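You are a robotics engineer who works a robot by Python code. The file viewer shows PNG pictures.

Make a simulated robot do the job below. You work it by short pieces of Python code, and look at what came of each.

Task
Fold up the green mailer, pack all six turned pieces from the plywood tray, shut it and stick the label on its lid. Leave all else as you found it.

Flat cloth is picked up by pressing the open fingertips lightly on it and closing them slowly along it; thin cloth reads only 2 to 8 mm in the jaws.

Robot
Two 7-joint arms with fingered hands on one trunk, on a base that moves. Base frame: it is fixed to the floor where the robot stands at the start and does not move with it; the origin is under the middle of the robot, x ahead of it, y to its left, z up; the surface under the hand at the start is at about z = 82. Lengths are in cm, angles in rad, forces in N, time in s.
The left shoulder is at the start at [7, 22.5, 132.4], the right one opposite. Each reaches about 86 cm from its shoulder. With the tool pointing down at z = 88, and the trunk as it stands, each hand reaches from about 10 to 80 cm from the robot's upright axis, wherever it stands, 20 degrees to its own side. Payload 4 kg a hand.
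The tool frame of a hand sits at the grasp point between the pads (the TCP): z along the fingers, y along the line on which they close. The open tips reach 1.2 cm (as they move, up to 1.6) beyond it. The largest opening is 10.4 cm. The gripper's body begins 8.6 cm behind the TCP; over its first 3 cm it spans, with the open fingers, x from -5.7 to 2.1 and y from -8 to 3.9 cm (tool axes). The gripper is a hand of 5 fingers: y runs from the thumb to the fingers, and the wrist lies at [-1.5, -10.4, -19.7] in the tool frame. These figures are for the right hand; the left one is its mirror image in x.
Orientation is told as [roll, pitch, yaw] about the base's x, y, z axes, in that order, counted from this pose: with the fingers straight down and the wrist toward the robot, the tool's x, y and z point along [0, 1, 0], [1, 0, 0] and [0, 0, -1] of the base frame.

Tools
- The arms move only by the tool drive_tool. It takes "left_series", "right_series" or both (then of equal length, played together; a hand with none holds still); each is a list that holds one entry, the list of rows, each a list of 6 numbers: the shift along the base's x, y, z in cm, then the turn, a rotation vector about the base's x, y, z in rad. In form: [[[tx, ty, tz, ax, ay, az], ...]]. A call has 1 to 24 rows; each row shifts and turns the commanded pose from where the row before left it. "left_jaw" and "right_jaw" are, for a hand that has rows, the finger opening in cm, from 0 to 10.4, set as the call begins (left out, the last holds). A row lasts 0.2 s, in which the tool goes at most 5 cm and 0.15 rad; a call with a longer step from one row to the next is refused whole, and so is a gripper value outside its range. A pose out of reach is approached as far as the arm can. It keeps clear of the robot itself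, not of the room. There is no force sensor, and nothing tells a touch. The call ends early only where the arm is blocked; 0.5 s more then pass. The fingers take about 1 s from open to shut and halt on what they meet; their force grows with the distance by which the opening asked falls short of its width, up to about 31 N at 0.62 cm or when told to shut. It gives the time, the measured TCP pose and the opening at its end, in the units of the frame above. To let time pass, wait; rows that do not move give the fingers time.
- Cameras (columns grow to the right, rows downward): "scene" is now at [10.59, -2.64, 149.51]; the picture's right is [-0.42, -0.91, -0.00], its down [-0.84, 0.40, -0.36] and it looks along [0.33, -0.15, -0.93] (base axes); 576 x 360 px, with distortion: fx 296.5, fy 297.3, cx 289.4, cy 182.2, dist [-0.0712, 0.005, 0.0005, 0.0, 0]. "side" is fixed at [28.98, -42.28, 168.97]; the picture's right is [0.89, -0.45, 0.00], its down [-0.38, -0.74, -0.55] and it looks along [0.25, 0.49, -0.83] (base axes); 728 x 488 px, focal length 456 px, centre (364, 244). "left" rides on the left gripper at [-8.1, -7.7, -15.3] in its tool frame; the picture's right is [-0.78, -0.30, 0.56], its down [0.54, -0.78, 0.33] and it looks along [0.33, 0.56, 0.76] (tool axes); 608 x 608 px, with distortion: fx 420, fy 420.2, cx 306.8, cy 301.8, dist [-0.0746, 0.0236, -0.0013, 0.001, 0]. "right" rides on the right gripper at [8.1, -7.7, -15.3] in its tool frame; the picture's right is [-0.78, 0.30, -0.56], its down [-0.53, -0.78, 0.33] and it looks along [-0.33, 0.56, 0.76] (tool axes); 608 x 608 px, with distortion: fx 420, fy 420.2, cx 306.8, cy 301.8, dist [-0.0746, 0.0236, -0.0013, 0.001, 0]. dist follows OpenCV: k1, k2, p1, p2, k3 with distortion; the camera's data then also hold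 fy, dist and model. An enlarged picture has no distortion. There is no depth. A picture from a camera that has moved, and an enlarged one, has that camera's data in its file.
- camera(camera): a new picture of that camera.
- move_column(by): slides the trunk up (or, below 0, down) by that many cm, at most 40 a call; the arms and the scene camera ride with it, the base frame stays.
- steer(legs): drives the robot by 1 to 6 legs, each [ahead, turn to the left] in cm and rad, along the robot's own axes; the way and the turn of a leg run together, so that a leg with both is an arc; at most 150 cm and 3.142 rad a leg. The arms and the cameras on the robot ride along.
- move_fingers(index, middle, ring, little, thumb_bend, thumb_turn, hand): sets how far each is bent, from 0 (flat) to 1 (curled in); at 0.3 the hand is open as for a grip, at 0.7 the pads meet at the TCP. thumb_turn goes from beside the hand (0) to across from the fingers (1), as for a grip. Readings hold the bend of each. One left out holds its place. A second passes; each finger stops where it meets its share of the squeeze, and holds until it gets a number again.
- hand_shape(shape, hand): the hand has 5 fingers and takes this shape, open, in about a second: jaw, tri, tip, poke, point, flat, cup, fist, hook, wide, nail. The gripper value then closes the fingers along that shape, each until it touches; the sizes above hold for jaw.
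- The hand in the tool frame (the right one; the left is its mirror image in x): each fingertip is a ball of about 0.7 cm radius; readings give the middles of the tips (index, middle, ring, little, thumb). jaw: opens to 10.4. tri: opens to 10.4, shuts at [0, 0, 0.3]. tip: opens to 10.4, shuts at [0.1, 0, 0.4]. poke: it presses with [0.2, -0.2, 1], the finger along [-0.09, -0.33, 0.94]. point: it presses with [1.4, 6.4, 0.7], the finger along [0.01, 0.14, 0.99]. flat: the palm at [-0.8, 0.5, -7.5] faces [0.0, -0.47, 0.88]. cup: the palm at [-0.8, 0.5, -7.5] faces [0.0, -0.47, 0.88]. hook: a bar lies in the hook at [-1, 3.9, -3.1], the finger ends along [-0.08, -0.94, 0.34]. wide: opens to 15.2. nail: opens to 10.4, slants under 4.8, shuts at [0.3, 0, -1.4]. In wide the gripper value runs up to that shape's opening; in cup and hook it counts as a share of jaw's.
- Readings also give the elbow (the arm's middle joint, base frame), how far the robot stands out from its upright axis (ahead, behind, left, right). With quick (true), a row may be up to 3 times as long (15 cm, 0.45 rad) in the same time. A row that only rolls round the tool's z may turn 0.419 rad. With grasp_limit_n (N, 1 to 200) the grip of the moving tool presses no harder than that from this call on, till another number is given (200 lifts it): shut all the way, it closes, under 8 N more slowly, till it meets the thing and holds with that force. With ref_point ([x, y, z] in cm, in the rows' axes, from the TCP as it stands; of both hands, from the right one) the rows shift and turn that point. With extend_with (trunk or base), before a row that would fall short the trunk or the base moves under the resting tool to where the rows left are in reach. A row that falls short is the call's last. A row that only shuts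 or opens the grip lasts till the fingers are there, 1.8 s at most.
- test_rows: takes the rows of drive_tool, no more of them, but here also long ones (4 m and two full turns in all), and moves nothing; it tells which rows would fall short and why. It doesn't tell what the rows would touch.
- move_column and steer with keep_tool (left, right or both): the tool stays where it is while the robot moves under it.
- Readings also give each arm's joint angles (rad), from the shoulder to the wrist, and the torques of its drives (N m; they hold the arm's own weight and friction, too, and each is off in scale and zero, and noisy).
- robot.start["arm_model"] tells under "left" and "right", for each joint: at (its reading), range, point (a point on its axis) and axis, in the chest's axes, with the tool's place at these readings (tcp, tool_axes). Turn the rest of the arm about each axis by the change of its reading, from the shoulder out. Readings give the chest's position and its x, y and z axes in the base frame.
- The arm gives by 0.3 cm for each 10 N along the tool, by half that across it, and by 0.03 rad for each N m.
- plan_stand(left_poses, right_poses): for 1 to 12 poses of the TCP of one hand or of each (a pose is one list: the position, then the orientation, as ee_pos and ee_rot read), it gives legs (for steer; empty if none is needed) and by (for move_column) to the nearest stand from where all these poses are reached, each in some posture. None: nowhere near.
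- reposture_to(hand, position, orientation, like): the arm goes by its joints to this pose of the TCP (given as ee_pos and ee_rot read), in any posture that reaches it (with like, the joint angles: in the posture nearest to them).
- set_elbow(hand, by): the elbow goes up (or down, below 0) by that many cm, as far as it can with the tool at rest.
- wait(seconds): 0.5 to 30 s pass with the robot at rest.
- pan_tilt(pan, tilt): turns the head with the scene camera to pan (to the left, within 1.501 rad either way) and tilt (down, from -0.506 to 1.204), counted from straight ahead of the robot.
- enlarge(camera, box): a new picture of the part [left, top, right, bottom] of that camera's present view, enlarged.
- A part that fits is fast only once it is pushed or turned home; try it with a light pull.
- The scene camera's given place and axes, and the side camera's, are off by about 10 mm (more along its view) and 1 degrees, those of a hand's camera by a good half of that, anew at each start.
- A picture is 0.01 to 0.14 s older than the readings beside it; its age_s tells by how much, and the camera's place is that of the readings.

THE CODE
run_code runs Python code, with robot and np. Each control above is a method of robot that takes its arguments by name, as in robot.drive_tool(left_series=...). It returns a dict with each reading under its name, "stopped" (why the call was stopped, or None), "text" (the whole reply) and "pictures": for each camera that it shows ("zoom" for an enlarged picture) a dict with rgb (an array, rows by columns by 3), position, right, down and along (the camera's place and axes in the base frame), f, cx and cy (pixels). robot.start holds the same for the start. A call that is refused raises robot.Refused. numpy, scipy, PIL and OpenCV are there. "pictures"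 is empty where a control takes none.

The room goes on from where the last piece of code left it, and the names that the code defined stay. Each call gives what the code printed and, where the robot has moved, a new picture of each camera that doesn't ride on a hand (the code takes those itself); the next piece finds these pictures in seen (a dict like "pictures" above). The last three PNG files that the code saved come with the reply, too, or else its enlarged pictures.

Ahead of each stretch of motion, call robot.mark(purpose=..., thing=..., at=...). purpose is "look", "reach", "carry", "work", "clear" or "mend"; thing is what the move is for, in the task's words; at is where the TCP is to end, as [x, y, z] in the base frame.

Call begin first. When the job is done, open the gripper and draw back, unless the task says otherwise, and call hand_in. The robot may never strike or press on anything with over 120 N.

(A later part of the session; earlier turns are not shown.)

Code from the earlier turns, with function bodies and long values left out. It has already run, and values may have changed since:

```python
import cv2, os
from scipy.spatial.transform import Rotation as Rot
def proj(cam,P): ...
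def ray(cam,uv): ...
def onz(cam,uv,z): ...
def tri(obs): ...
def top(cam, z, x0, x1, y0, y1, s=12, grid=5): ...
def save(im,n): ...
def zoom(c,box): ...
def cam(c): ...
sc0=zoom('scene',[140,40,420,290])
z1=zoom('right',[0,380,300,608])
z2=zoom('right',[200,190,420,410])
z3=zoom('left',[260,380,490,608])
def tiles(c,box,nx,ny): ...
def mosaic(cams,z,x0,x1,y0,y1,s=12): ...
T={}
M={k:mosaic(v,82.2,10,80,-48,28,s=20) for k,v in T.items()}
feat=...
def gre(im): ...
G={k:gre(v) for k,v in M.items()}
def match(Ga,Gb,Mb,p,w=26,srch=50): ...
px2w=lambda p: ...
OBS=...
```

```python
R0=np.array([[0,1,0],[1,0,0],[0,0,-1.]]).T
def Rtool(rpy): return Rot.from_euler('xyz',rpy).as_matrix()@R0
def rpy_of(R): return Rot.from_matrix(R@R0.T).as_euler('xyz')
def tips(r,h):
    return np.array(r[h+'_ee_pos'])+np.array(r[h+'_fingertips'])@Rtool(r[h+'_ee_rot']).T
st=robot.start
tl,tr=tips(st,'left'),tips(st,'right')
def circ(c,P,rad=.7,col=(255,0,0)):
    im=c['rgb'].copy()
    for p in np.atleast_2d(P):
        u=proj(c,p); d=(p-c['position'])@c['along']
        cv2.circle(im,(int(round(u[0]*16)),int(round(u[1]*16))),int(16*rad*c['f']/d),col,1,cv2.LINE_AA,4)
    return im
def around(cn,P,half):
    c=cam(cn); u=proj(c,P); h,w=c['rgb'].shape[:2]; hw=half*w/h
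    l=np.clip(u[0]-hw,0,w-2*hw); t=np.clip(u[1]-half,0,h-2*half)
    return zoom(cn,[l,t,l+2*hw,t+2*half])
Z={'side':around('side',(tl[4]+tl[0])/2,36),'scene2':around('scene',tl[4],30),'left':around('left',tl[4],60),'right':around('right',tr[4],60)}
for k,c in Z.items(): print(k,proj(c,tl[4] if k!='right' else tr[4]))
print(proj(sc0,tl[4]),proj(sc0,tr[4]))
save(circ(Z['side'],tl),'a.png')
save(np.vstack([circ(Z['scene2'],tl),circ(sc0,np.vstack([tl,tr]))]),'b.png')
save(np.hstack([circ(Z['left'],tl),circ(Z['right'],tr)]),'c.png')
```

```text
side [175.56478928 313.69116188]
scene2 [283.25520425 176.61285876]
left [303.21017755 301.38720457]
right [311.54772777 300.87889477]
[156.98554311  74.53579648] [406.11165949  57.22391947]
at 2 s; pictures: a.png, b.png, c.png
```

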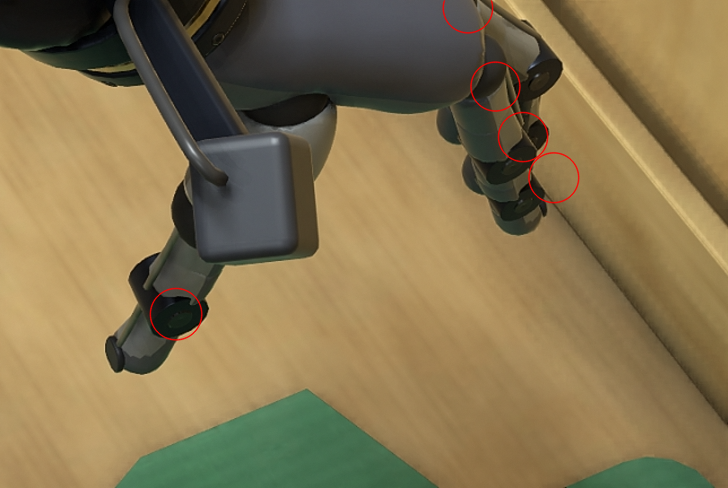

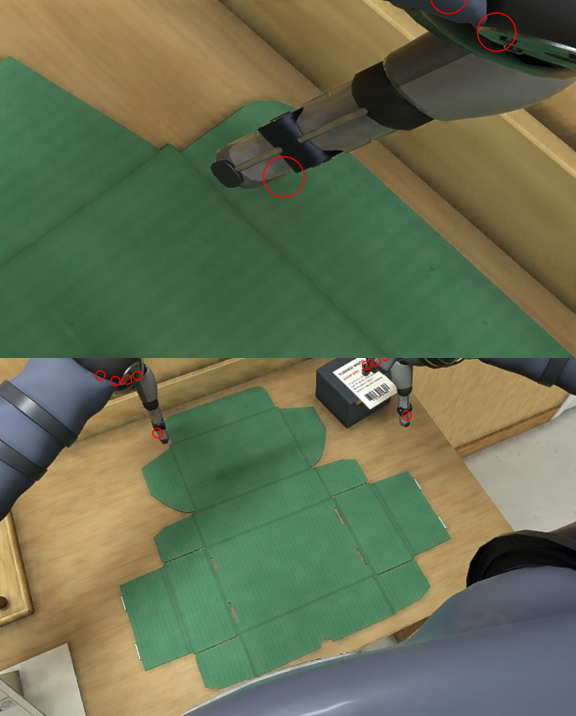

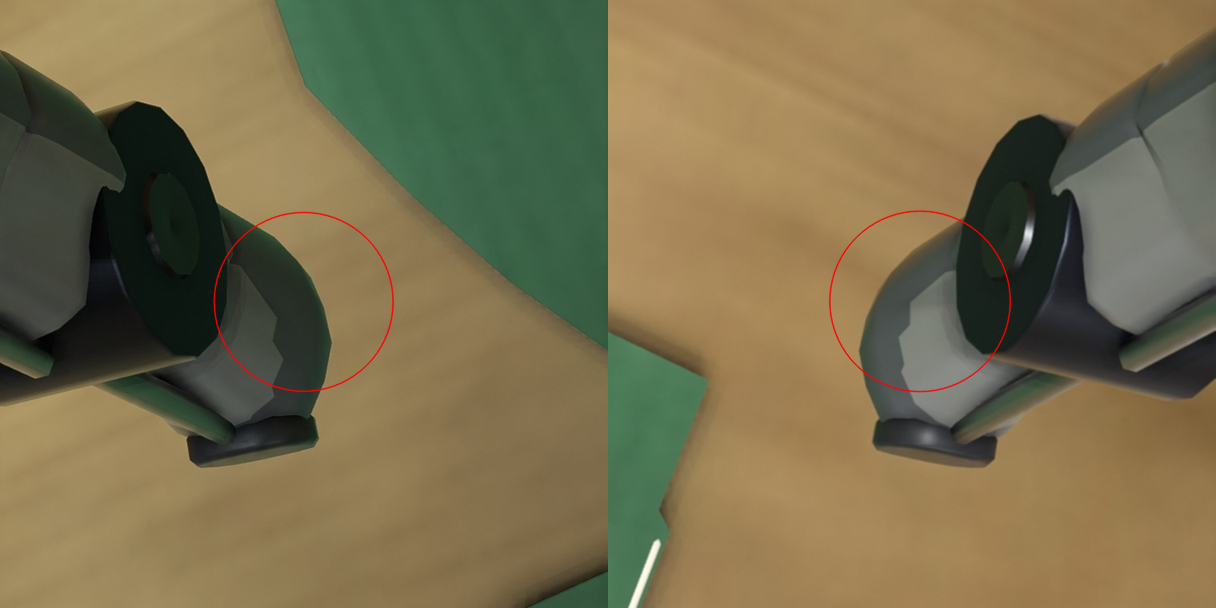

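```python
from scipy.optimize import least_squares
def corr(c,p):
    B=np.stack([c['right'],c['down'],c['along']],1)
    U,_,Vt=np.linalg.svd(B);B=U@Vt
    B2=B@Rot.from_rotvec(p[3:]).as_matrix()
    d=dict(c); d['position']=c['position']+B@p[:3]; d['right'],d['down'],d['along']=B2.T
    return d
base={'side':T['side'][0],'left':T['left'][0],'right':T['right'][0],'scene':sc0,'scene2':T['scene2'][0]}
cn={'side':'side','left':'left','right':'right','scene':'scene','scene2':'scene'}
# observation: (point name or fixed xyz, camera name, camera dict, uv, sigma cm)
strip=lambda c:{k:v for k,v in c.items() if k!='rgb'}
BO=[(n,cn[k],strip(base[k]),proj(base[k],P),.07 if k!='scene' else .12) for n,k,P in OBS if not(n=='tL' and k.startswith('scene'))]
BO+=[(tl[4],'side',strip(Z['side']),(141,350),.12),(tl[0],'side',strip(Z['side']),(515,210),.12),(tl[4],'scene',strip(Z['scene2']),(236,166),.12),
(tl[4],'scene',strip(sc0),(162,80),.2),(tr[4],'scene',strip(sc0),(404,63),.2),(tl[4],'left',strip(Z['left']),(240,345),.08),(tr[4],'right',strip(Z['right']),(343,350),.08)]
CN=['side','scene','left','right']
def BA(BO,flat,verbose=True):
    names=sorted({o[0] for o in BO if isinstance(o[0],str)})
    P0=[]
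    for n in names:
        ob=[(o[2],o[3]) for o in BO if isinstance(o[0],str) and o[0]==n]
        P0.append(onz(ob[0][0],ob[0][1],82.2) if (n in flat or len(ob)<2) else tri(ob)[0])
    x0=np.r_[np.zeros(24),82.2,np.ravel(P0)]
    def f(x):
        out=[];P=dict(zip(names,x[25:].reshape(-1,3)))
        for n,k,c,uv,s in BO:
            c2=corr(c,x[6*CN.index(k):6*CN.index(k)+6]); p=P[n] if isinstance(n,str) else n
            out+=list((proj(c2,p)-uv)*((p-c2['position'])@c2['along'])/c2['f']/s)
        for i,k in enumerate(CN):
            m=1 if i<2 else .6
            out+=list(x[6*i:6*i+6]/(m*np.array([.7,.7,1.3,.012,.012,.012])))
        out.append((x[24]-82.2)/.5)
        for n in names: out.append((P[n][2]-x[24])/(flat.get(n,30)))
        return np.array(out)
    s=least_squares(f,x0,loss='soft_l1'); x=s.x
    if verbose:
        print('cost',s.cost,'z',x[24])
        for i,k in enumerate(CN): print(k,x[6*i:6*i+6].round(3))
    return {k:x[6*i:6*i+6] for i,k in enumerate(CN)},dict(zip(names,x[25:].reshape(-1,3))),x[24],f(x)
flat={n:(.03 if n in('s1','s2','s3','s4') else .3) for n,_,_ in OBS}
CAL,PT,z0,res=BA(BO,flat)
for n,p in PT.items(): print(n,p.round(2))
print(res[2*len(BO)-14:2*len(BO)].round(1))
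```

```text
cost 11.924807859124444 z 82.251499839075
side [ 0.307 -0.049  0.051  0.011  0.008 -0.   ]
scene [ 0.506  0.228 -2.216  0.005 -0.009 -0.003]
left [ 0.361 -0.368  0.06  -0.004  0.012 -0.001]
right [-0.085 -0.931 -1.316  0.006  0.004  0.008]
dL1 [66.27  6.87 82.32]
dL2 [59.89  6.97 82.3 ]
dR1 [ 65.89 -30.79  82.21]
dR2 [ 59.55 -30.7   82.31]
eBL [50.65  9.24 82.27]
eBL2 [51.86  6.66 82.3 ]
eBR [ 50.36 -32.74  82.22]
eFL [21.41  9.53 82.26]
hL [52.54  0.8  82.25]
hR [ 52.33 -24.07  82.21]
inBL [44.21 17.48 82.26]
inBR [ 43.62 -40.74  82.22]
inFL [28.06 17.68 82.24]
notch [ 19.99 -11.34  82.26]
s1 [40.49  0.83 82.25]
s2 [31.34  0.92 82.25]
s3 [ 40.24 -24.02  82.25]
s4 [ 31.09 -23.9   82.25]
swBL [44.67  9.24 82.27]
swBR [ 44.32 -32.72  82.16]
swFL [27.27  9.47 82.23]
tL [75.81 -1.16 82.24]
tR [ 75.67 -22.86  82.19]
tuckL [6.912e+01 4.000e-02 8.227e+01]
tuckR [ 68.84 -23.94  82.18]
[-0.6 -0.2  0.1  0.7  1.   0.1  1.2 -0.1 -0.3  0.1 -0.8 -0.3 -0.3 -0.2]
at 2 s; pictures: none, as the robot has not moved
```

```python
def zoom(c,box):
    d=robot.enlarge(camera=c,box=[int(round(b)) for b in box])['pictures']['zoom']; e=corr(d,CAL[c]); e['raw']=strip(d); return e
def cam(c):
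    d=robot.camera(camera=c)['pictures'][c]; e=corr(d,CAL[c]); e['raw']=strip(d); return e
sd=cam('side'); s2=cam('scene'); s1=corr(st['pictures']['scene'],CAL['scene']); rc=cam('right'); lc=cam('left')
print('card top left',tri([(sd,(162,30)),(s2,(250.5,68.5))]))
za=zoom('side',[125,120,235,250])
zs=corr(robot.start['pictures']['scene'],CAL['scene'])
print('card bottom right',onz(za,(368,476),82.2),'foot',onz(za,(664,366),82.2),'bottom left',onz(za,(216,50),82.2))
print('card top right',tri([(za,(491,76)),(s1,(47,230))]))
for u in [(1080,1291),(400,1295),(440,71),(1400,58)]:
    P=px2w(u); uv=proj(T['side'][0],P); print('edge',onz(corr(T['side'][0],CAL['side']),uv,82))
print('right edge',onz(rc,(340,512),82),onz(rc,(320,600),82))
zr=zoom('right',[200,190,420,410]); zsd=zoom('side',[480,365,610,488])
save(zsd['rgb'],'a.png')
print(robot.test_rows(right_series=[[[-27,18,-15,0,0,0]]])['text'])
print(robot.test_rows(left_series=[[[-23,-3,-17,0,0,-1.57]]])['text'])
```

```text
card top left (array([ 33.82985177,  71.53283787, 107.58551405]), [np.float64(0.07700193594819879), np.float64(0.07700193594820291)])
card bottom right [19.05065781 28.20348165 82.2       ] foot [37.98761114 28.11604474 82.2       ] bottom left [18.68467547 70.4692911  82.2       ]
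card top right (array([ 33.78524196,  28.05610397, 108.46207903]), [np.float64(0.10867357692375011), np.float64(0.10867357692374988)])
edge [ 16.75537165 -25.4538793   82.        ]
edge [16.67636817  8.73222045 82.        ]
edge [78.50586017  6.82393474 82.        ]
edge [ 78.77020365 -41.7586738   82.        ]
right edge [ 48.89587791 -52.09821693  82.        ] [ 41.70125468 -52.23404643  82.        ]
right hand would fall short: row 1 (row 1: joint 5 at its end (1 is at the shoulder); short by 19.6 cm and 0.0 rad; another posture of the arm reaches the last pose; with extend_with the robot looks for a place from which the rows are in reach)
right fingertips at the last pose, as now bent (base frame): [[28.1, -17.1, 84.0], [28.2, -18.8, 83.9], [28.2, -20.5, 84.3], [28.0, -22.0, 86.2], [16.4, -17.7, 84.1]]
every row is in reach
left fingertips at the last pose, as now bent (base frame): [[37.5, -9.1, 83.5], [39.2, -9.2, 83.4], [40.9, -9.3, 83.8], [42.4, -9.0, 85.8], [38.0, 2.6, 83.7]]
at 2 s; pictures: scene, side, a.png
```

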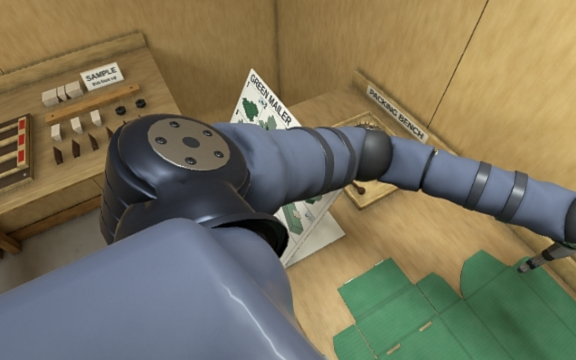

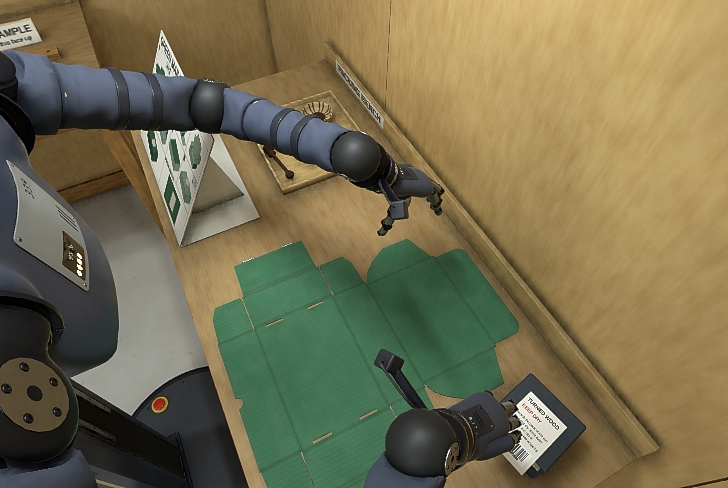

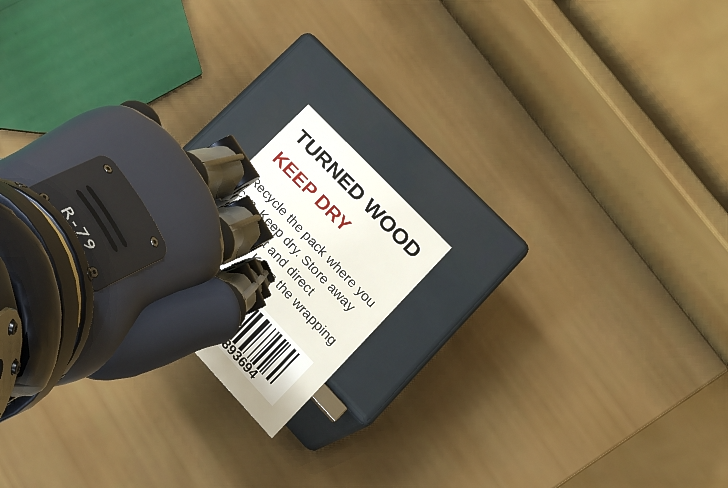

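```python
def plane_view(cams,O,U,V,w,h,s=20):
    a=(np.arange(int(w*s))+.5)/s;b=(np.arange(int(h*s))+.5)/s
    A,B=np.meshgrid(a,b);P=np.array(O)+A[...,None]*np.array(U)+B[...,None]*np.array(V)
    out=np.zeros(P.shape,np.uint8); best=np.full(P.shape[:2],-1e9)
    for c in cams:
        uv=proj(c,P).astype(np.float32); hh,ww=c['rgb'].shape[:2]
        m=np.minimum(np.minimum(uv[...,0],ww-1-uv[...,0]),np.minimum(uv[...,1],hh-1-uv[...,1]))
        im=cv2.remap(c['rgb'],uv[...,0],uv[...,1],cv2.INTER_CUBIC); k=(m>best)&(m>=0); out[k]=im[k]; best[k]=m[k]
    return out
Vc=np.array([19-33.8,0,82.2-108.2]);Vc/=np.linalg.norm(Vc)
def card_side():
    cs=[zoom('side',[120,t,240,t+80]) for t in (20,75,130,180)]
    return plane_view(cs,[33.8,71.8,108.2],[0,-1,0],Vc,44.5,30.5,24)
save(card_side(),'a.png')
AM=robot.start['arm_model']
def fk(h,q,chest=None):
    m=AM[h]; R=np.eye(3); t=np.zeros(3); pts=[]
    for i in range(7):
        p=np.array(m['point'][i]); a=np.array(m['axis'][i]); a=a/np.linalg.norm(a)
        pts.append(R@p+t)
        Ri=Rot.from_rotvec(a*(q[i]-m['at'][i])).as_matrix()
        t=t+R@(p-Ri@p); R=R@Ri
    c=np.array(chest if chest is not None else [0,0,132.4])
    return R@np.array(m['tcp'])+t+c, R@np.array(m['tool_axes']).T, np.array(pts)+c
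def ik(h,p,R,q0,chest=None,wq=.3):
    lo,hi=np.array(AM[h]['range']).T
    def f(q):
        P,RR,_=fk(h,q,chest); return np.r_[(P-p)*3,Rot.from_matrix(RR@R.T).as_rotvec()*60,wq*(q-q0)]
    s=least_squares(f,np.clip(q0,lo+.021,hi-.021),bounds=(lo+.02,hi-.02)); r=f(s.x)
    return s.x,np.linalg.norm(r[:3])/3,np.linalg.norm(r[3:6])/60
def allik(h,p,R,chest=None,n=30):
    lo,hi=np.array(AM[h]['range']).T; rng=np.random.default_rng(0); out=[]
    for i in range(n):
        q,e,a=ik(h,np.array(p),R,rng.uniform(lo,hi),chest,.02)
        if e<.1 and a<.01: out.append(q)
    return out
np.set_printoptions(precision=2,suppress=True,linewidth=160)
for h in ['left','right']: print(fk(h,st[h+'_joint angles']))
```

```text
(array([ 61.08,  -0.29, 100.88]), array([[-0.,  1.,  0.],
       [ 1.,  0., -0.],
       [-0.,  0., -1.]]), array([[  6.98,  15.52, 132.41],
       [  6.98,  22.52, 132.4 ],
       [ 15.24,  24.66, 127.4 ],
       [ 35.27,  27.85, 116.16],
       [ 41.26,  19.73, 116.86],
       [ 50.61,   1.2 , 120.6 ],
       [ 53.93,   1.21, 116.21]]))
(array([ 49.37, -35.72,  99.32]), array([[ 0.,  1.,  0.],
       [ 1., -0.,  0.],
       [ 0.,  0., -1.]]), array([[  6.98, -15.48, 132.41],
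       [  6.98, -22.48, 132.41],
       [  8.03, -31.82, 129.29],
       [ 12.41, -53.24, 121.6 ],
       [ 21.58, -49.17, 120.27],
       [ 38.9 , -37.22, 119.03],
       [ 42.21, -37.22, 114.64]]))
at 2 s; pictures: a.png
```

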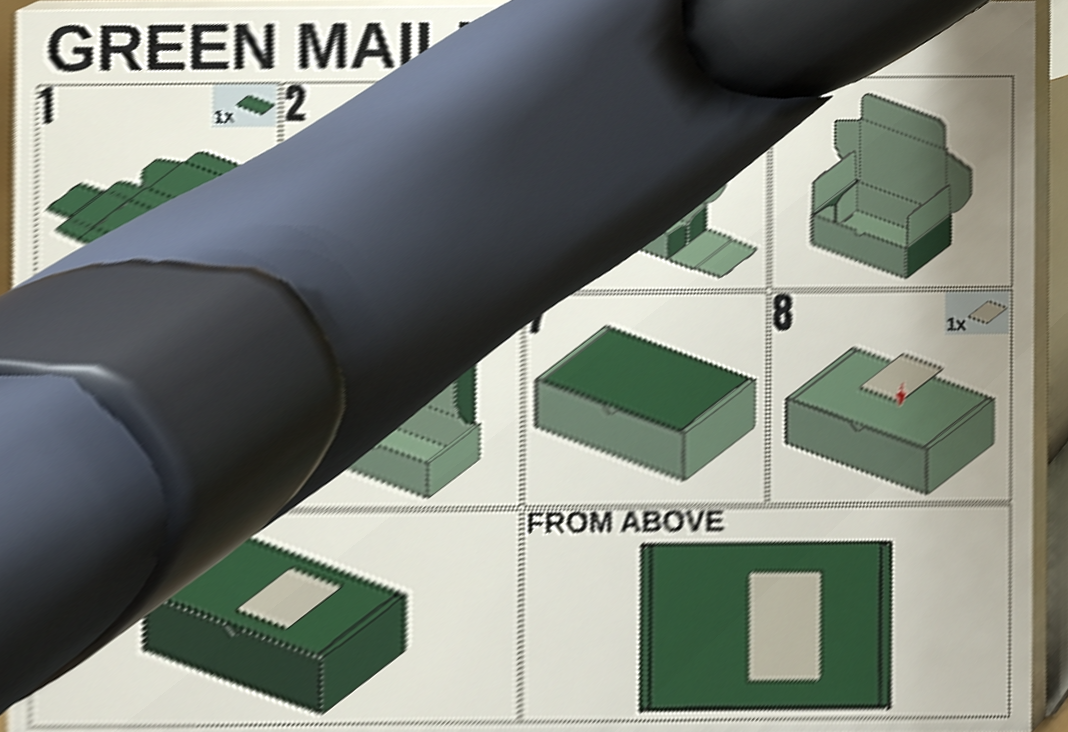

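```python
lo,hi=np.array(AM['right']['range']).T
def summ(h,p,rpy,chest):
    S=allik(h,p,Rtool(rpy),chest,24)
    for sg in (1,-1):
        s=[q for q in S if q[5]*sg>0]
        if not s: print('   ',sg,'none'); continue
        q=max(s,key=lambda q:np.minimum(q-lo,hi-q).min())
        print('   ',sg,q,'margin %.2f'%np.minimum(q-lo,hi-q).min(),'elbow',fk(h,q,chest)[2][3].round(0))
for cx in (0,-10):
    for nm,p,rpy in [('front',(21,-18,83),(0,0,0)),('front yaw',(21,-18,83),(0,0,.7)),('side',(36,-39,83),(0,0,1.57)),('in',(36,-23,85),(0,0,1.57)),('back',(50,-28,83),(0,0,0)),('label',(55,-38,90),(0,-1.1,.2))]:
        print(cx,nm); summ('right',p,rpy,[cx,0,132.4])
```

```text
0 front
    1 [ 2.54  2.37  2.41  2.29  2.57  1.06 -1.92] margin 0.15 elbow [ -6. -44. 111.]
    -1 [-0.84  0.47 -0.4   2.29 -0.48 -0.87  0.83] margin 0.22 elbow [-14. -37. 111.]
0 front yaw
    1 [-0.86  0.29 -0.03  2.27 -2.59  0.84  2.47] margin 0.24 elbow [-16. -32. 110.]
    -1 [-0.78  0.69 -0.28  2.27  0.31 -0.66 -0.1 ] margin 0.24 elbow [-10. -43. 113.]
0 side
    1 [ 0.75  1.27 -1.51  1.46 -0.89  0.86  1.23] margin 1.05 elbow [ 15. -53. 124.]
    -1 [ 0.06  1.09 -0.5   1.46  1.81 -1.15 -1.74] margin 0.86 elbow [ 10. -51. 117.]
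0 in
    1 [-0.02  0.74 -0.32  1.81 -1.84  1.3   1.87] margin 0.70 elbow [  8. -44. 108.]
    -1 [ 0.02  0.81 -0.42  1.81  1.36 -1.22 -1.25] margin 0.70 elbow [  9. -46. 109.]
0 back
    1 [ 0.35  0.89 -0.91  1.73 -2.83  0.85 -2.19] margin 0.03 elbow [ 16. -47. 112.]
    -1 [ 0.5   0.94 -1.12  1.73  0.3  -0.82  1.09] margin 0.79 elbow [ 18. -48. 115.]
0 label
    1 [-0.04  0.74 -0.41  1.23  0.59  0.75  0.17] margin 1.12 elbow [  8. -44. 107.]
    -1 [-0.03  0.19  0.44  1.23  2.31 -0.83 -2.15] margin 0.56 elbow [  8. -30. 100.]
-10 front
    1 none
    -1 [-0.35  0.66 -0.63  2.19 -0.25 -1.09  0.98] margin 0.32 elbow [-11. -42. 107.]
-10 front yaw
    1 [-0.49  0.41 -0.14  2.14 -2.59  0.98  2.69] margin 0.27 elbow [-16. -35. 105.]
    -1 [-0.5   0.12  0.04  2.14  0.55 -1.14 -0.75] margin 0.38 elbow [-17. -27. 103.]
-10 side
    1 [ 0.94  1.01 -1.57  1.08 -0.85  1.04  1.21] margin 0.97 elbow [ 12. -49. 121.]
    -1 [ 0.4   0.79 -0.42  1.08  1.54 -1.43 -1.78] margin 0.57 elbow [  8. -45. 111.]
-10 in
    1 [ 1.13  0.91 -1.81  1.46 -1.    0.71  1.67] margin 0.75 elbow [ 16. -47. 123.]
    -1 [ 0.45  0.76 -0.72  1.46  1.5  -1.2  -1.32] margin 0.81 elbow [  9. -44. 111.]
-10 back
    1 [ 0.93  0.79 -1.52  1.36 -2.6   0.65 -2.06] margin 0.27 elbow [ 17. -44. 118.]
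    -1 [ 0.67  0.74 -1.09  1.36  0.51 -0.76  0.81] margin 1.14 elbow [ 14. -43. 113.]
-10 label
    1 [ 0.73  0.77 -1.64  0.83  1.43  1.06  0.07] margin 0.80 elbow [ 14. -44. 114.]
    -1 [ 0.31  0.22  0.42  0.83  2.25 -0.86 -2.24] margin 0.62 elbow [  9. -31. 102.]
at 2 s; pictures: none, as the robot has not moved
```

```python
CARD=np.array([[19+14.8*t,y,82.2+26.2*t] for t in np.linspace(0,1,16) for y in np.linspace(28,71,23)])
def segd(P,a,b):
    t=np.clip((P-a)@(b-a)/((b-a)@(b-a)),0,1); return np.linalg.norm(P-a-t[:,None]*(b-a),axis=1).min()
def camloc(h,p,R): return p+R@np.array([-8.1 if h=='left' else 8.1,-7.7,-15.3])
def clear(h,q,chest,P=CARD):
    p,R,pts=fk(h,q,chest)
    return min(segd(P,pts[1],pts[3])-5.8,segd(P,pts[3],pts[5])-5,segd(P,pts[5],p+R@np.array([0,0,-8]))-5,np.linalg.norm(P-camloc(h,p,R),axis=1).min()-2.8)
def follow(h,q,poses,chest,n=8):
    out=[]
    p0,Rr,_=fk(h,q,chest)
    for p,R in poses:
        rv=Rot.from_matrix(R@Rr.T).as_rotvec()
        for t in np.linspace(0,1,n+1)[1:]:
            q,e,a=ik(h,p0+(np.array(p)-p0)*t,Rot.from_rotvec(rv*t).as_matrix()@Rr,q,chest); out.append((q,e,a))
        p0,Rr=np.array(p,float),R
    return out
ch=[-8,0,132.4]
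for yaw in (-.5,-.8,-1.2,-1.57):
    o=follow('left',np.array(st['left_joint angles']),[((38.5,-4,83.3),Rtool((0,0,yaw)))],ch)
    print(yaw,o[-1][0],fk('left',o[-1][0],ch)[2][[3,5]].round(0).tolist(),np.array([clear('left',q,ch) for q,_,_ in o]))
for nm,p,rpy in [('side',(36,16,83),(0,0,-1.57)),('in',(36,0,85),(0,0,-1.57)),('tray',(62,33,85),(0,0,0))]:
    print(nm); summ('left',p,rpy,ch)
```

```text
-0.5 [ 0.72  0.33 -1.45  1.61  0.24 -1.01  0.98] [[20.0, 31.0, 109.0], [30.0, 2.0, 103.0]] [4.12 3.99 3.89 4.05 4.2  4.43 4.71 4.94]
-0.8 [ 0.79  0.37 -1.49  1.58  0.47 -0.82  0.63] [[21.0, 33.0, 110.0], [32.0, 5.0, 103.0]] [4.22 3.9  3.66 3.6  3.66 3.67 3.69 3.72]
-1.2 [ 0.89  0.38 -1.56  1.48  0.97 -0.64 -0.03] [[23.0, 33.0, 113.0], [36.0, 6.0, 103.0]] [4.29 3.81 3.38 3.03 2.73 2.51 2.28 2.09]
-1.57 [ 0.87  0.33 -1.45  1.32  1.39 -0.79 -0.76] [[24.0, 31.0, 112.0], [40.0, 6.0, 103.0]] [4.3  3.73 3.17 2.58 2.02 1.57 1.44 1.62]
side
    1 [ 0.25  0.46 -0.42  1.54 -2.02  1.38  1.87] margin 0.63 elbow [  8.  36. 104.]
    -1 [ 0.3   0.55 -0.55  1.54  1.22 -1.28 -1.22] margin 0.73 elbow [  9.  39. 105.]
in
    1 [ 1.1   0.47 -1.79  1.53 -1.6   0.57  2.49] margin 0.51 elbow [ 26.  36. 118.]
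    -1 [ 0.48  0.32 -0.86  1.53  1.04 -1.18 -0.87] margin 0.73 elbow [ 15.  32. 105.]
tray
    1 [ 1.16  0.57 -1.78  0.79 -1.87  0.42 -2.63] margin 0.38 elbow [ 25.  39. 121.]
    -1 [ 0.83  0.49 -0.82  0.79  0.77 -0.7   0.2 ] margin 0.76 elbow [ 22.  37. 113.]
at 2 s; pictures: none, as the robot has not moved
```

```python
LAST={}
def upd(r):
    global LAST; LAST=r
    if r.get('stopped'): print('STOPPED',r['stopped'])
    return r
def pose(h,r=None):
    r=r or LAST; return np.array(r[h+'_ee_pos']),Rtool(r[h+'_ee_rot'])
def show(hs=('left','right')):
    r=LAST
    for h in hs: print(h,r[h+'_ee_pos'],r[h+'_ee_rot'],'w',r[h+'_width'],r[h+'_shape'],'elbow',r[h+'_elbow'],'q',np.array(r[h+'_joint angles']))
    print('chest',r['chest position'],'card clearance %.1f'%clear('left',np.array(r['left_joint angles']),r['chest position']),'t',r['clock'])
robot.mark(purpose="reach",thing="front wall of the green mailer",at=[20,-19,94])
upd(robot.steer(legs=[[-8,0]])); show()
upd(robot.pan_tilt(pan=-0.2,tilt=1.1))
Rr=Rtool((0,-.3,.2)); q,e,a=ik('right',np.array([20,-19,94.]),Rr,np.array([-.35,.66,-.63,2.19,-.25,-1.09,.98]),LAST['chest position']); print(q,e,a)
upd(robot.reposture_to(hand='right',position=[20,-19,94],orientation=[0,-.3,.2],like=list(q))); show()
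print(LAST['robot x, y, heading'])
```

```text
left [53.32, -0.4, 100.64] [0.001, 0.001, 0.001] w 10.38 jaw elbow [27.44, 27.87, 115.97] q [ 1.03  0.22 -1.18  1.48  0.44 -1.45  1.09]
right [41.63, -35.64, 99.12] [0.0, 0.003, -0.002] w 10.4 jaw elbow [4.6, -53.3, 121.75] q [ 0.33  1.23 -0.57  2.02 -2.38  1.   -2.4 ]
chest [-7.58, -0.04, 132.31] card clearance 4.0 t 3.6
[-0.77  0.87 -0.42  2.49 -0.61 -0.77  1.11] 0.5712164474308584 0.01839374840684899
Traceback (most recent call last):
  File "code16", line 17, in <module>
    upd(robot.reposture_to(hand='right',position=[20,-19,94],orientation=[0,-.3,.2],like=list(q))); show()
        ~~~~~~~~~~~~~~~~~~^^^^^^^^^^^^^^^^^^^^^^^^^^^^^^^^^^^^^^^^^^^^^^^^^^^^^^^^^^^^^^^^^^^^^^^
Refused: it found no way there; nothing moved
at 5 s; pictures: scene, side
```

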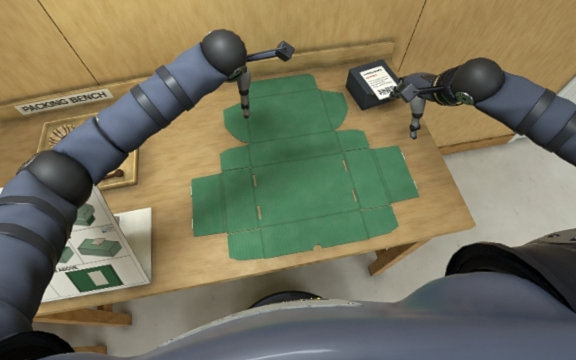

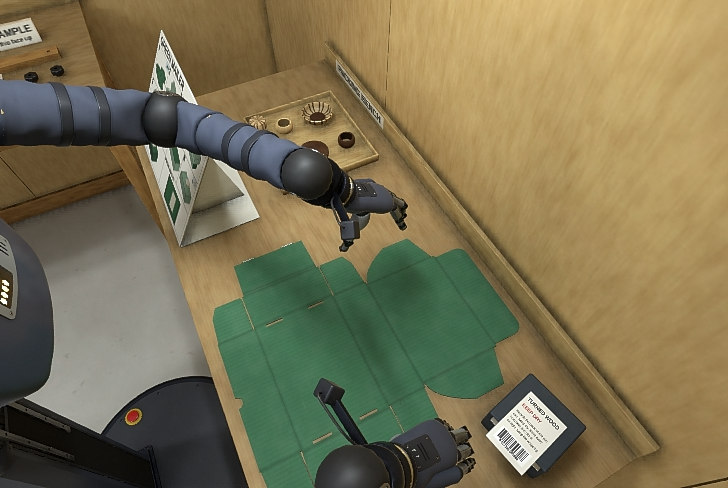

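```python
Rr=Rtool((0,0,.2)); P=[23,-21,90]; q,e,a=ik('right',np.array(P,float),Rr,np.array([-.35,.66,-.63,2.19,-.25,-1.09,.98]),LAST['chest position']); print(q,e,a)
robot.mark(purpose="reach",thing="front wall of the green mailer",at=P)
upd(robot.reposture_to(hand='right',position=P,orientation=[0,0,.2],like=list(q))); show()
upd(robot.hand_shape(shape='nail',hand='right')); print(LAST['right_fingertips'],LAST['right_bend'],LAST['right_width'])
save(cam('right')['rgb'],'a.png')
```

```text
[-0.34  0.97 -0.55  2.41  0.02 -1.06  0.89] 0.00023449812074502919 1.87093330456582e-05
left [53.32, -0.28, 100.7] [0.001, 0.0, 0.001] w 10.38 jaw elbow [27.36, 27.86, 116.2] q [ 1.03  0.22 -1.18  1.48  0.44 -1.45  1.09]
right [23.0, -20.99, 90.12] [0.003, 0.0, 0.2] w 10.4 jaw elbow [-6.0, -48.8, 113.04] q [-0.35  0.95 -0.53  2.41  0.03 -1.06  0.88]
chest [-7.78, 0.04, 132.47] card clearance 4.2 t 9.7
[[0.06, 5.79, 0.29], [-0.95, -0.32, -4.5], [-2.54, -0.7, -5.16], [-3.7, -0.87, -5.61], [0.05, -5.86, 0.19]] [0.31, 0.92, 0.93, 0.92, 0.3, 0.97] 10.32
at 11 s; pictures: scene, side, a.png
```

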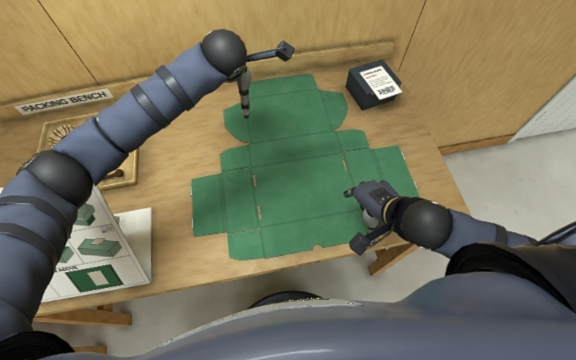

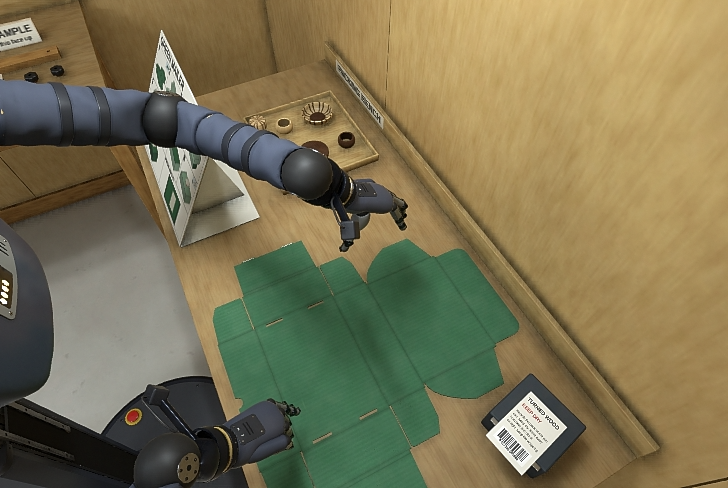

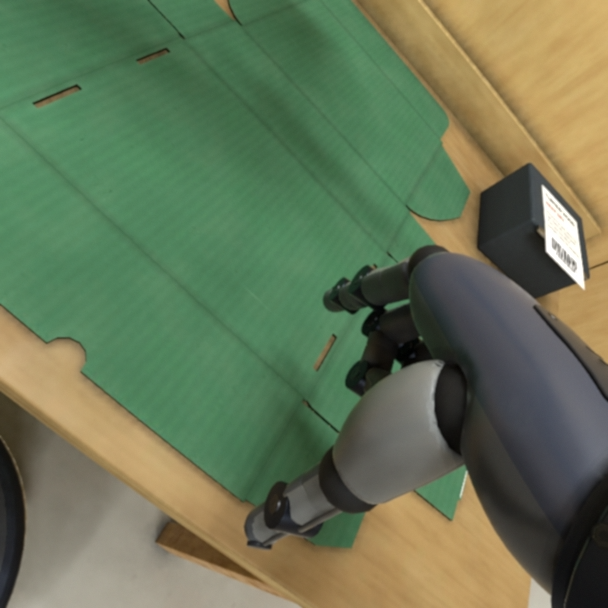

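```python
CMD={h:pose(h) for h in ('left','right')}
def sync(h): CMD[h]=pose(h)
def rv(Ra,Rb): return Rot.from_matrix(Rb@Ra.T).as_rotvec()
def mkrows(h,wps,v=4.,w=.13,n=None):
    # wps: list of (pos,R); rows spread evenly along the path
    P=[CMD[h][0]]+[np.array(p,float) for p,_ in wps]; Rs=[CMD[h][1]]
    for _,R in wps: Rs.append(Rs[-1] if R is None else R)
    L=np.array([max(np.linalg.norm(P[i+1]-P[i])/v,np.linalg.norm(rv(Rs[i],Rs[i+1]))/w,1e-6) for i in range(len(wps))])
    S=np.r_[0,np.cumsum(L)]; N=n or max(1,int(np.ceil(S[-1]-1e-3)))
    rows=[];p,R=P[0],Rs[0]
    for s in np.linspace(0,S[-1],N+1)[1:]:
        i=min(np.searchsorted(S,s,'right')-1,len(wps)-1); t=(s-S[i])/L[i]
        p2=P[i]+(P[i+1]-P[i])*t; R2=Rot.from_rotvec(rv(Rs[i],Rs[i+1])*t).as_matrix()@Rs[i]
        rows.append([float(x) for x in np.r_[p2-p,rv(R,R2)]]); p,R=p2,R2
    return rows,(p,R)
def go(left=None,right=None,lj=None,rj=None,v=4.,w=.13,test=False,n=None,**kw):
    W={h:x for h,x in (('left',left),('right',right)) if x is not None}
    N=max([len(mkrows(h,x,v,w)[0]) for h,x in W.items()]+[n or 0])
    RR={h:mkrows(h,x,v,w,N) for h,x in W.items()}
    if test:
        k=int(np.ceil(N/24)); RR={h:mkrows(h,x,v,w,min(N,24)) for h,x in W.items()}
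        print(N,robot.test_rows(**{h+'_series':[RR[h][0]] for h in W})['text']); return
    k=int(np.ceil(N/24)); sz=int(np.ceil(N/k))
    for i in range(0,N,sz):
        a={h+'_series':[RR[h][0][i:i+sz]] for h in W}
        if i==0:
            if lj is not None: a['left_jaw']=lj
            if rj is not None: a['right_jaw']=rj
        r=upd(robot.drive_tool(**a,**kw))
        if r.get('stopped'):
            for h in W: sync(h)
            return False
    for h in W:
        CMD[h]=RR[h][1]; p,R=pose(h)
        print(h,'at',p,np.array(r[h+'_ee_rot']),'err',p-CMD[h][0],rv(CMD[h][1],R),'w',r[h+'_width'])
    return True
RT=lambda r=0,p=0,y=0:Rtool((r,p,y))
robot.mark(purpose="reach",thing="floor of the green mailer, to hold it down",at=[39,-4,85])
go(left=[((39,-4,85.5),RT(y=-.6))],right=[((21.5,-21,87),None)],lj=3,rj=2.5)
show(); print(LAST['right_fingertips'],LAST['right_bend'],LAST['left_fingertips'])
save(card_side(),'a.png')
save(np.hstack([cam('left')['rgb'],cam('right')['rgb']]),'b.png')
save(circ(around('side',pose('right')[0],40),tips(LAST,'right')),'c.png')
```

```text
left at [38.73 -3.86 85.68] [ 0.01 -0.   -0.6 ] err [-0.27  0.14  0.18] [ 0.   -0.01 -0.  ] w 2.95
right at [ 21.39 -21.08  86.92] [0.  0.  0.2] err [-0.11 -0.08 -0.08] [0. 0. 0.] w 2.62
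left [38.73, -3.86, 85.68] [0.007, -0.004, -0.601] w 2.95 jaw elbow [21.45, 32.5, 109.39] q [ 0.75  0.36 -1.43  1.67  0.32 -1.01  0.85]
right [21.39, -21.08, 86.92] [0.001, 0.0, 0.202] w 2.62 nail elbow [-7.85, -48.08, 112.76] q [-0.42  0.92 -0.55  2.35 -0.07 -0.98  0.9 ]
chest [-7.81, 0.03, 132.47] card clearance 4.6 t 12.3
[[0.2, 1.76, -1.38], [-0.85, -0.33, -4.66], [-2.53, -0.65, -5.61], [-3.69, -0.88, -6.21], [0.25, -2.25, -1.52]] [0.72, 0.93, 0.95, 0.96, 0.5, 1.0] [[-0.63, 2.1, 0.45], [1.07, 2.14, 0.41], [2.73, 2.24, -0.02], [4.3, 2.5, -1.17], [0.05, -2.25, 0.36]]
at 12 s; pictures: scene, side, a.png, b.png, c.png
```

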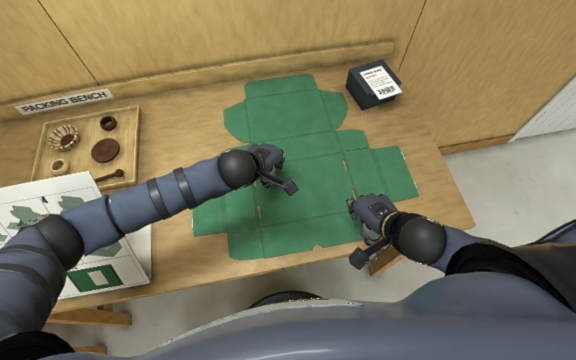

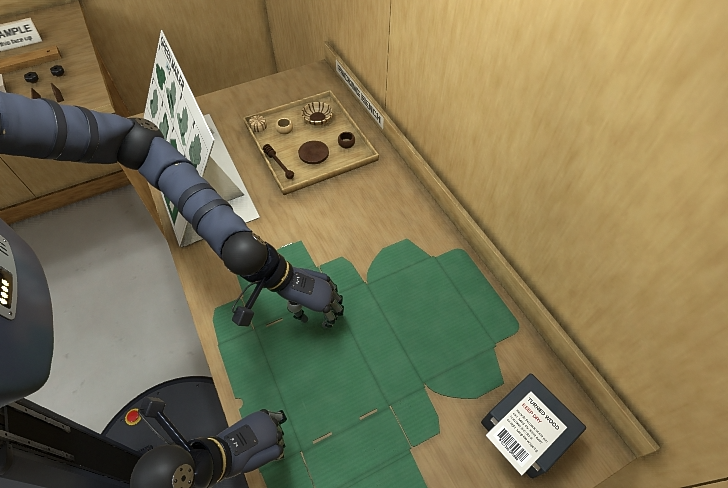

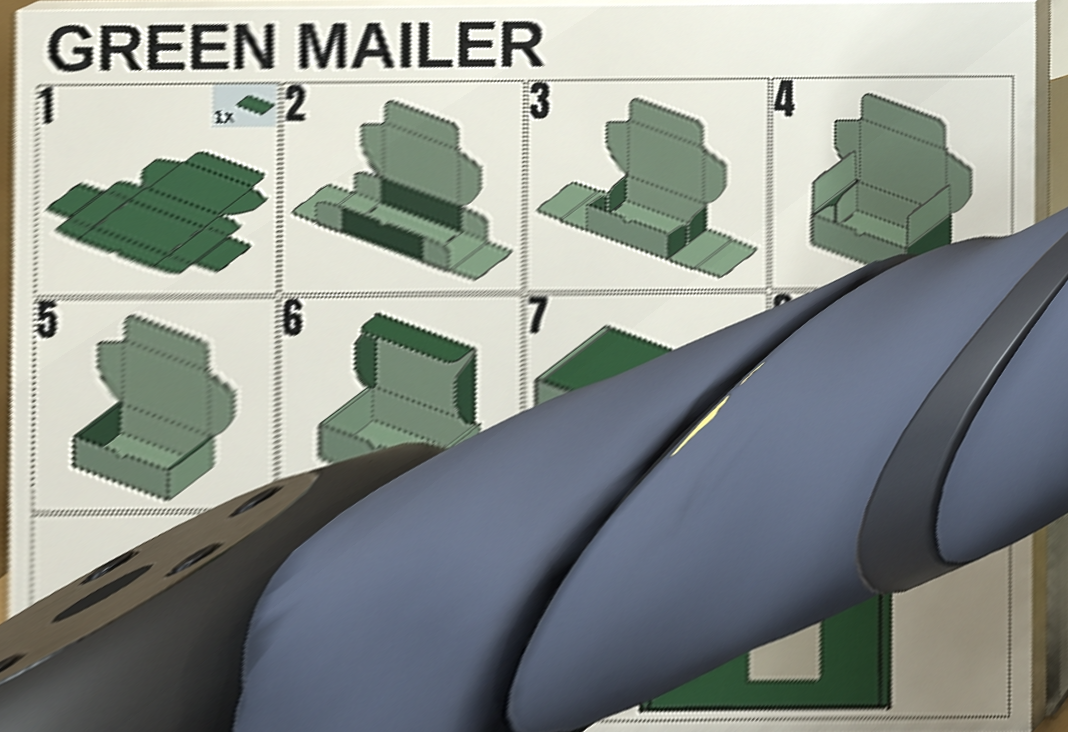

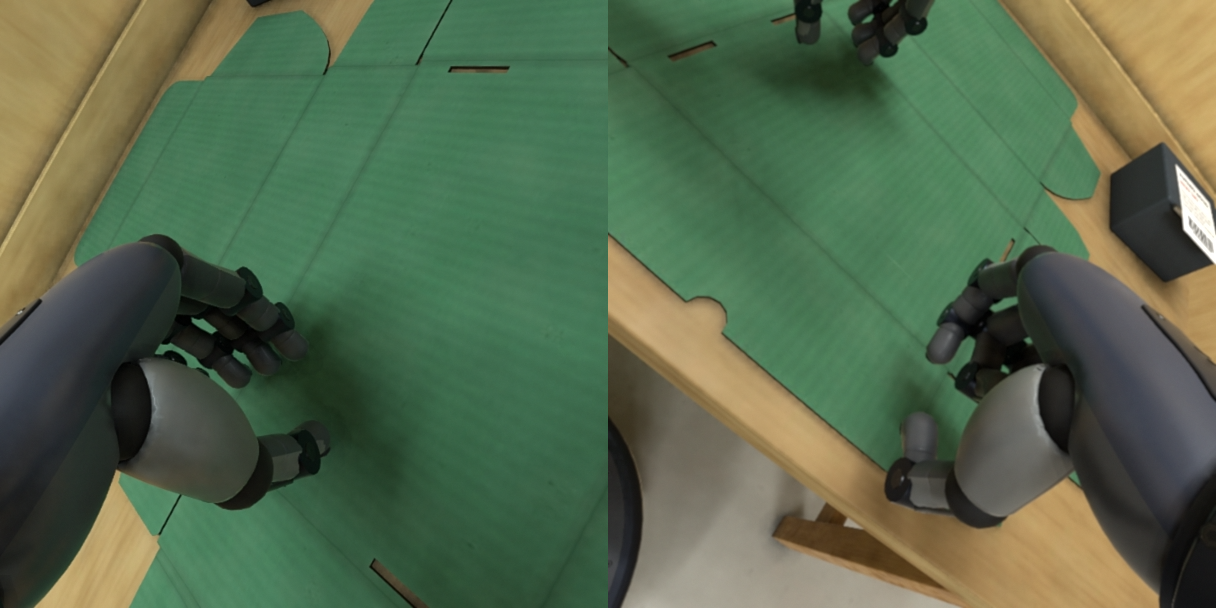

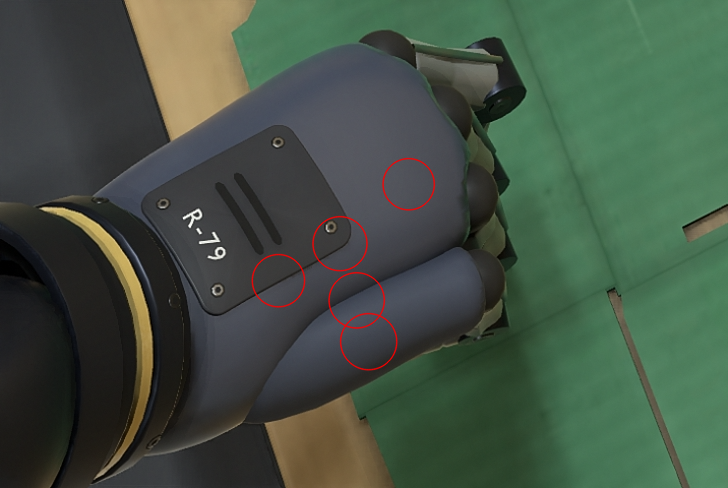

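```python
tr_side=zoom('side',[235,88,390,192]); tr_scene=zoom('scene',[10,100,160,194])
save(tr_side['rgb'],'a.png'); save(tr_scene['rgb'],'b.png')
zt=zoom('right',[250,300,450,530]); save(circ(zt,tips(LAST,'right')[[0,4]]),'c.png')
```

```text
at 12 s; pictures: a.png, b.png, c.png
```

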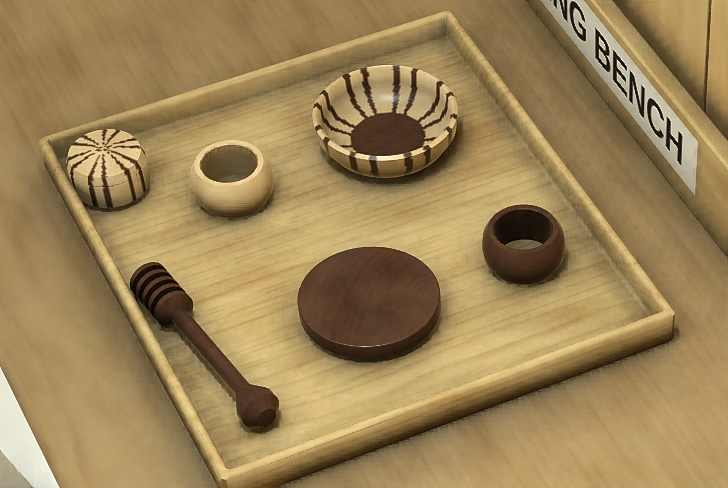

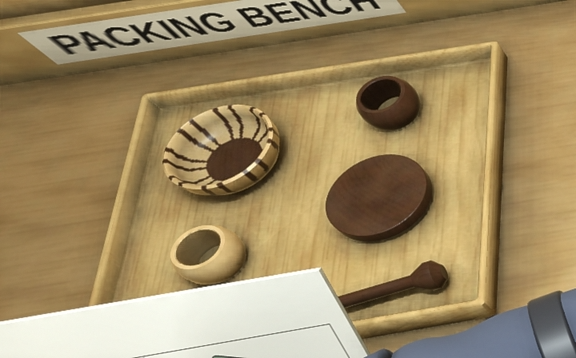

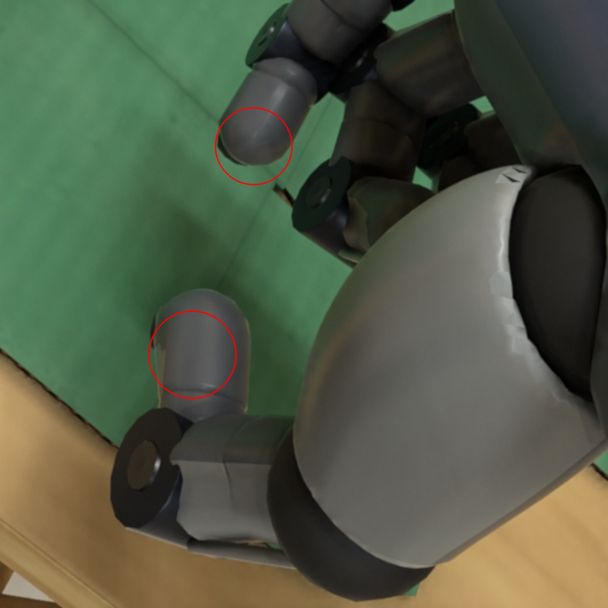

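```python
T2={'left':tiles('left',[0,0,608,608],2,2),'right':tiles('right',[0,0,608,608],2,2),'scene':tiles('scene',[180,65,430,270],2,2),'side':tiles('side',[200,220,600,488],3,3)}
M2={k:mosaic(v,82.25,10,80,-48,28,s=20) for k,v in T2.items()}
Mref=mosaic([corr(c,CAL['side']) for c in T['side']],82.25,10,80,-48,28,s=20); Gref=gre(Mref)
w2px=lambda P:(int(round((28-P[1])*20-.5)),int(round((80-P[0])*20-.5)))
new=[]
Gs2=gre(M2['side'])
for n,P in PT.items():
    if n in('dR2','eBR','swBR','inBR','dR1'): Ga=Gs2
    else: Ga=Gref
    p=w2px(P); s=n
    for k in ['left','right','scene']:
        m=match(Ga,gre(M2[k]),M2[k],p,45 if n[0]=='s' and n[1].isdigit() else 26,20)
        if m and m[1]>.93:
            W=px2w(m[0]);W[2]=82.25; s+=f' {k}:{(W-px2w(p))[:2]} {m[1]:.2f}'
            c=T2[k][0]; new.append((n,k,c['raw'],proj(c,W+P-px2w(p)*[1,1,0]-[0,0,P[2]]),.07 if k!='scene' else .1))
    print(s)
tt=tips(LAST,'right')
new+=[(tt[4],'right',zt['raw'],(203,335),.08),(tt[0],'right',zt['raw'],(256,128),.08)]
BO2=BO+new
flat={n:.04 for n in PT}
CAL2,PT2,z0,res=BA(BO2,flat)
print({n:(PT2[n]-PT[n]).round(2).tolist() for n in ['s1','s3','notch','inBR','tL']})
```

```text
dL1 scene:[0. 0.] 1.00
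dL2 scene:[-0.05  0.  ] 1.00
dR1 left:[-0.3   0.25] 1.00 right:[0.05 0.1 ] 0.99 scene:[-0.1  0. ] 1.00
dR2 left:[-0.2   0.25] 1.00 right:[0.1  0.05] 1.00 scene:[-0.1  0. ] 1.00
eBL
eBL2
eBR right:[0.25 0.  ] 0.99 scene:[-0.05  0.  ] 1.00
eFL scene:[-0.1  0. ] 1.00
hL
hR left:[-0.15  0.2 ] 0.99 right:[ 0.15 -0.05] 0.94 scene:[-0.1  -0.05] 0.99
inBL
inBR
inFL scene:[-0.05  0.05] 1.00
notch right:[0.15 0.  ] 1.00 scene:[-0.05 -0.05] 1.00
s1
s2 right:[0.15 0.05] 0.99 scene:[-0.1  0. ] 0.99
s3 left:[0.  0.2] 0.99 scene:[-0.1  -0.05] 0.98
s4
swBL left:[-0.1  -0.25] 0.98
swBR scene:[-0.1  0. ] 0.99
swFL scene:[-0.05  0.05] 0.98
tL left:[-0.5 -0.1] 1.00 scene:[-0.05 -0.05] 1.00
tR left:[-0.4  0.2] 1.00 right:[-0.1  0.1] 0.99 scene:[-0.1  0. ] 1.00
tuckL scene:[-0.05  0.  ] 1.00
tuckR left:[-0.4   0.25] 1.00 right:[-0.05  0.15] 0.99 scene:[-0.1   0.05] 1.00
cost 24.628101602171345 z 82.25913887382234
side [0.26 0.07 0.03 0.01 0.01 0.  ]
scene [ 0.51  0.27 -2.21  0.01 -0.01 -0.  ]
left [ 0.46 -0.48 -0.15 -0.01  0.01  0.  ]
right [-0.13 -0.61 -1.26  0.01  0.    0.01]
{'s1': [-0.02, -0.0, 0.01], 's3': [-0.04, -0.01, 0.0], 'notch': [-0.01, -0.05, 0.0], 'inBR': [-0.06, 0.08, 0.04], 'tL': [0.0, -0.05, 0.02]}
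at 12 s; pictures: 103_zoom.png, 104_zoom.png, 105_zoom.png
```

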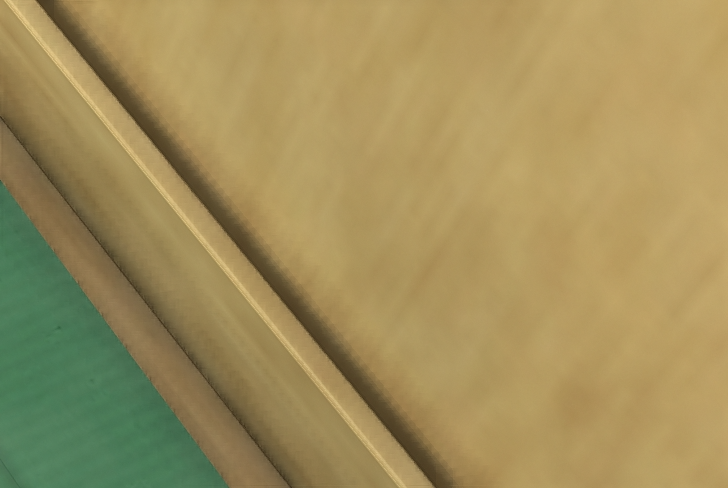

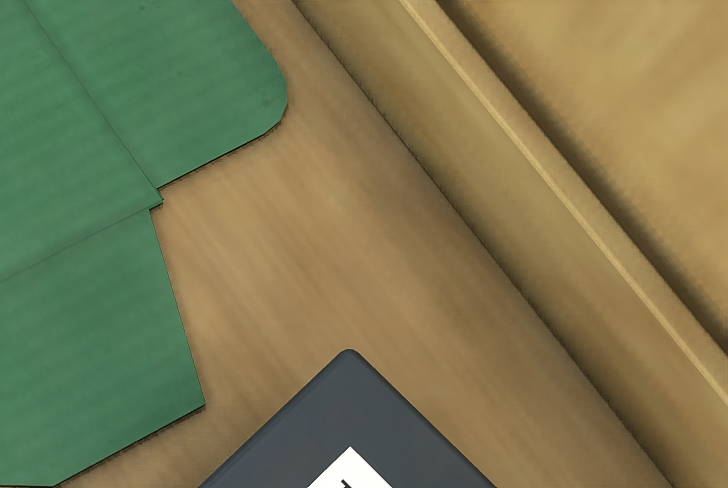

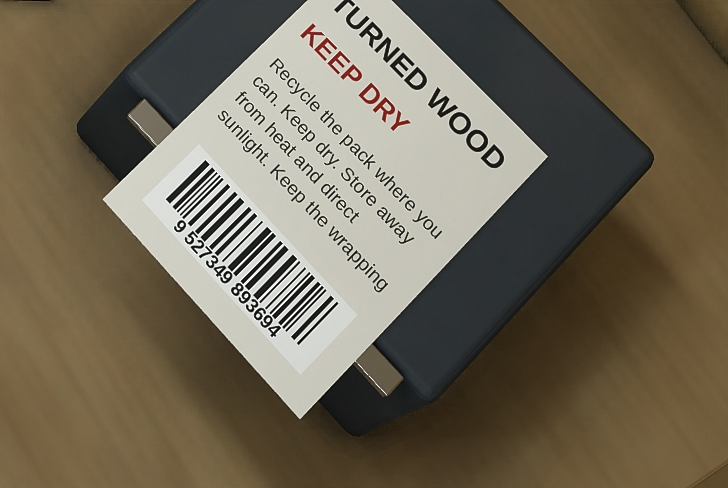

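```python
CAL=CAL2; PT=PT2
zt2=corr(zt['raw'],CAL['right']); p,R=pose('right')
def on_toolx(c,uv,x):
    o=R.T@(c['position']-p); d=R.T@ray(c,uv); return o+d*(x-o[0])/d[0]
print('thumb tip',on_toolx(zt2,(203,335),.25),'joint disc',on_toolx(zt2,(143,464),1.15),on_toolx(zt2,(143,464),1.0),'link base',on_toolx(zt2,(203,400),.25))
print('index tip',on_toolx(zt2,(256,128),.2),'joint disc',on_toolx(zt2,(266,37),1.0))
zl=zoom('left',[200,250,400,470]); 
zs=zoom('side',[270,280,360,340]); save(circ(zs,tips(LAST,'left')),'a.png')
zs=zoom('right',[130,0,340,90]); save(circ(zs,tips(LAST,'left')),'b.png')
```

```text
thumb tip [ 0.25 -2.15 -1.65] joint disc [ 1.15 -4.55 -2.61] [ 1.   -4.48 -2.35] link base [ 0.25 -3.25 -2.19]
index tip [ 0.2   1.92 -1.29] joint disc [ 1.    3.19 -2.07]
at 12 s; pictures: a.png, b.png
```

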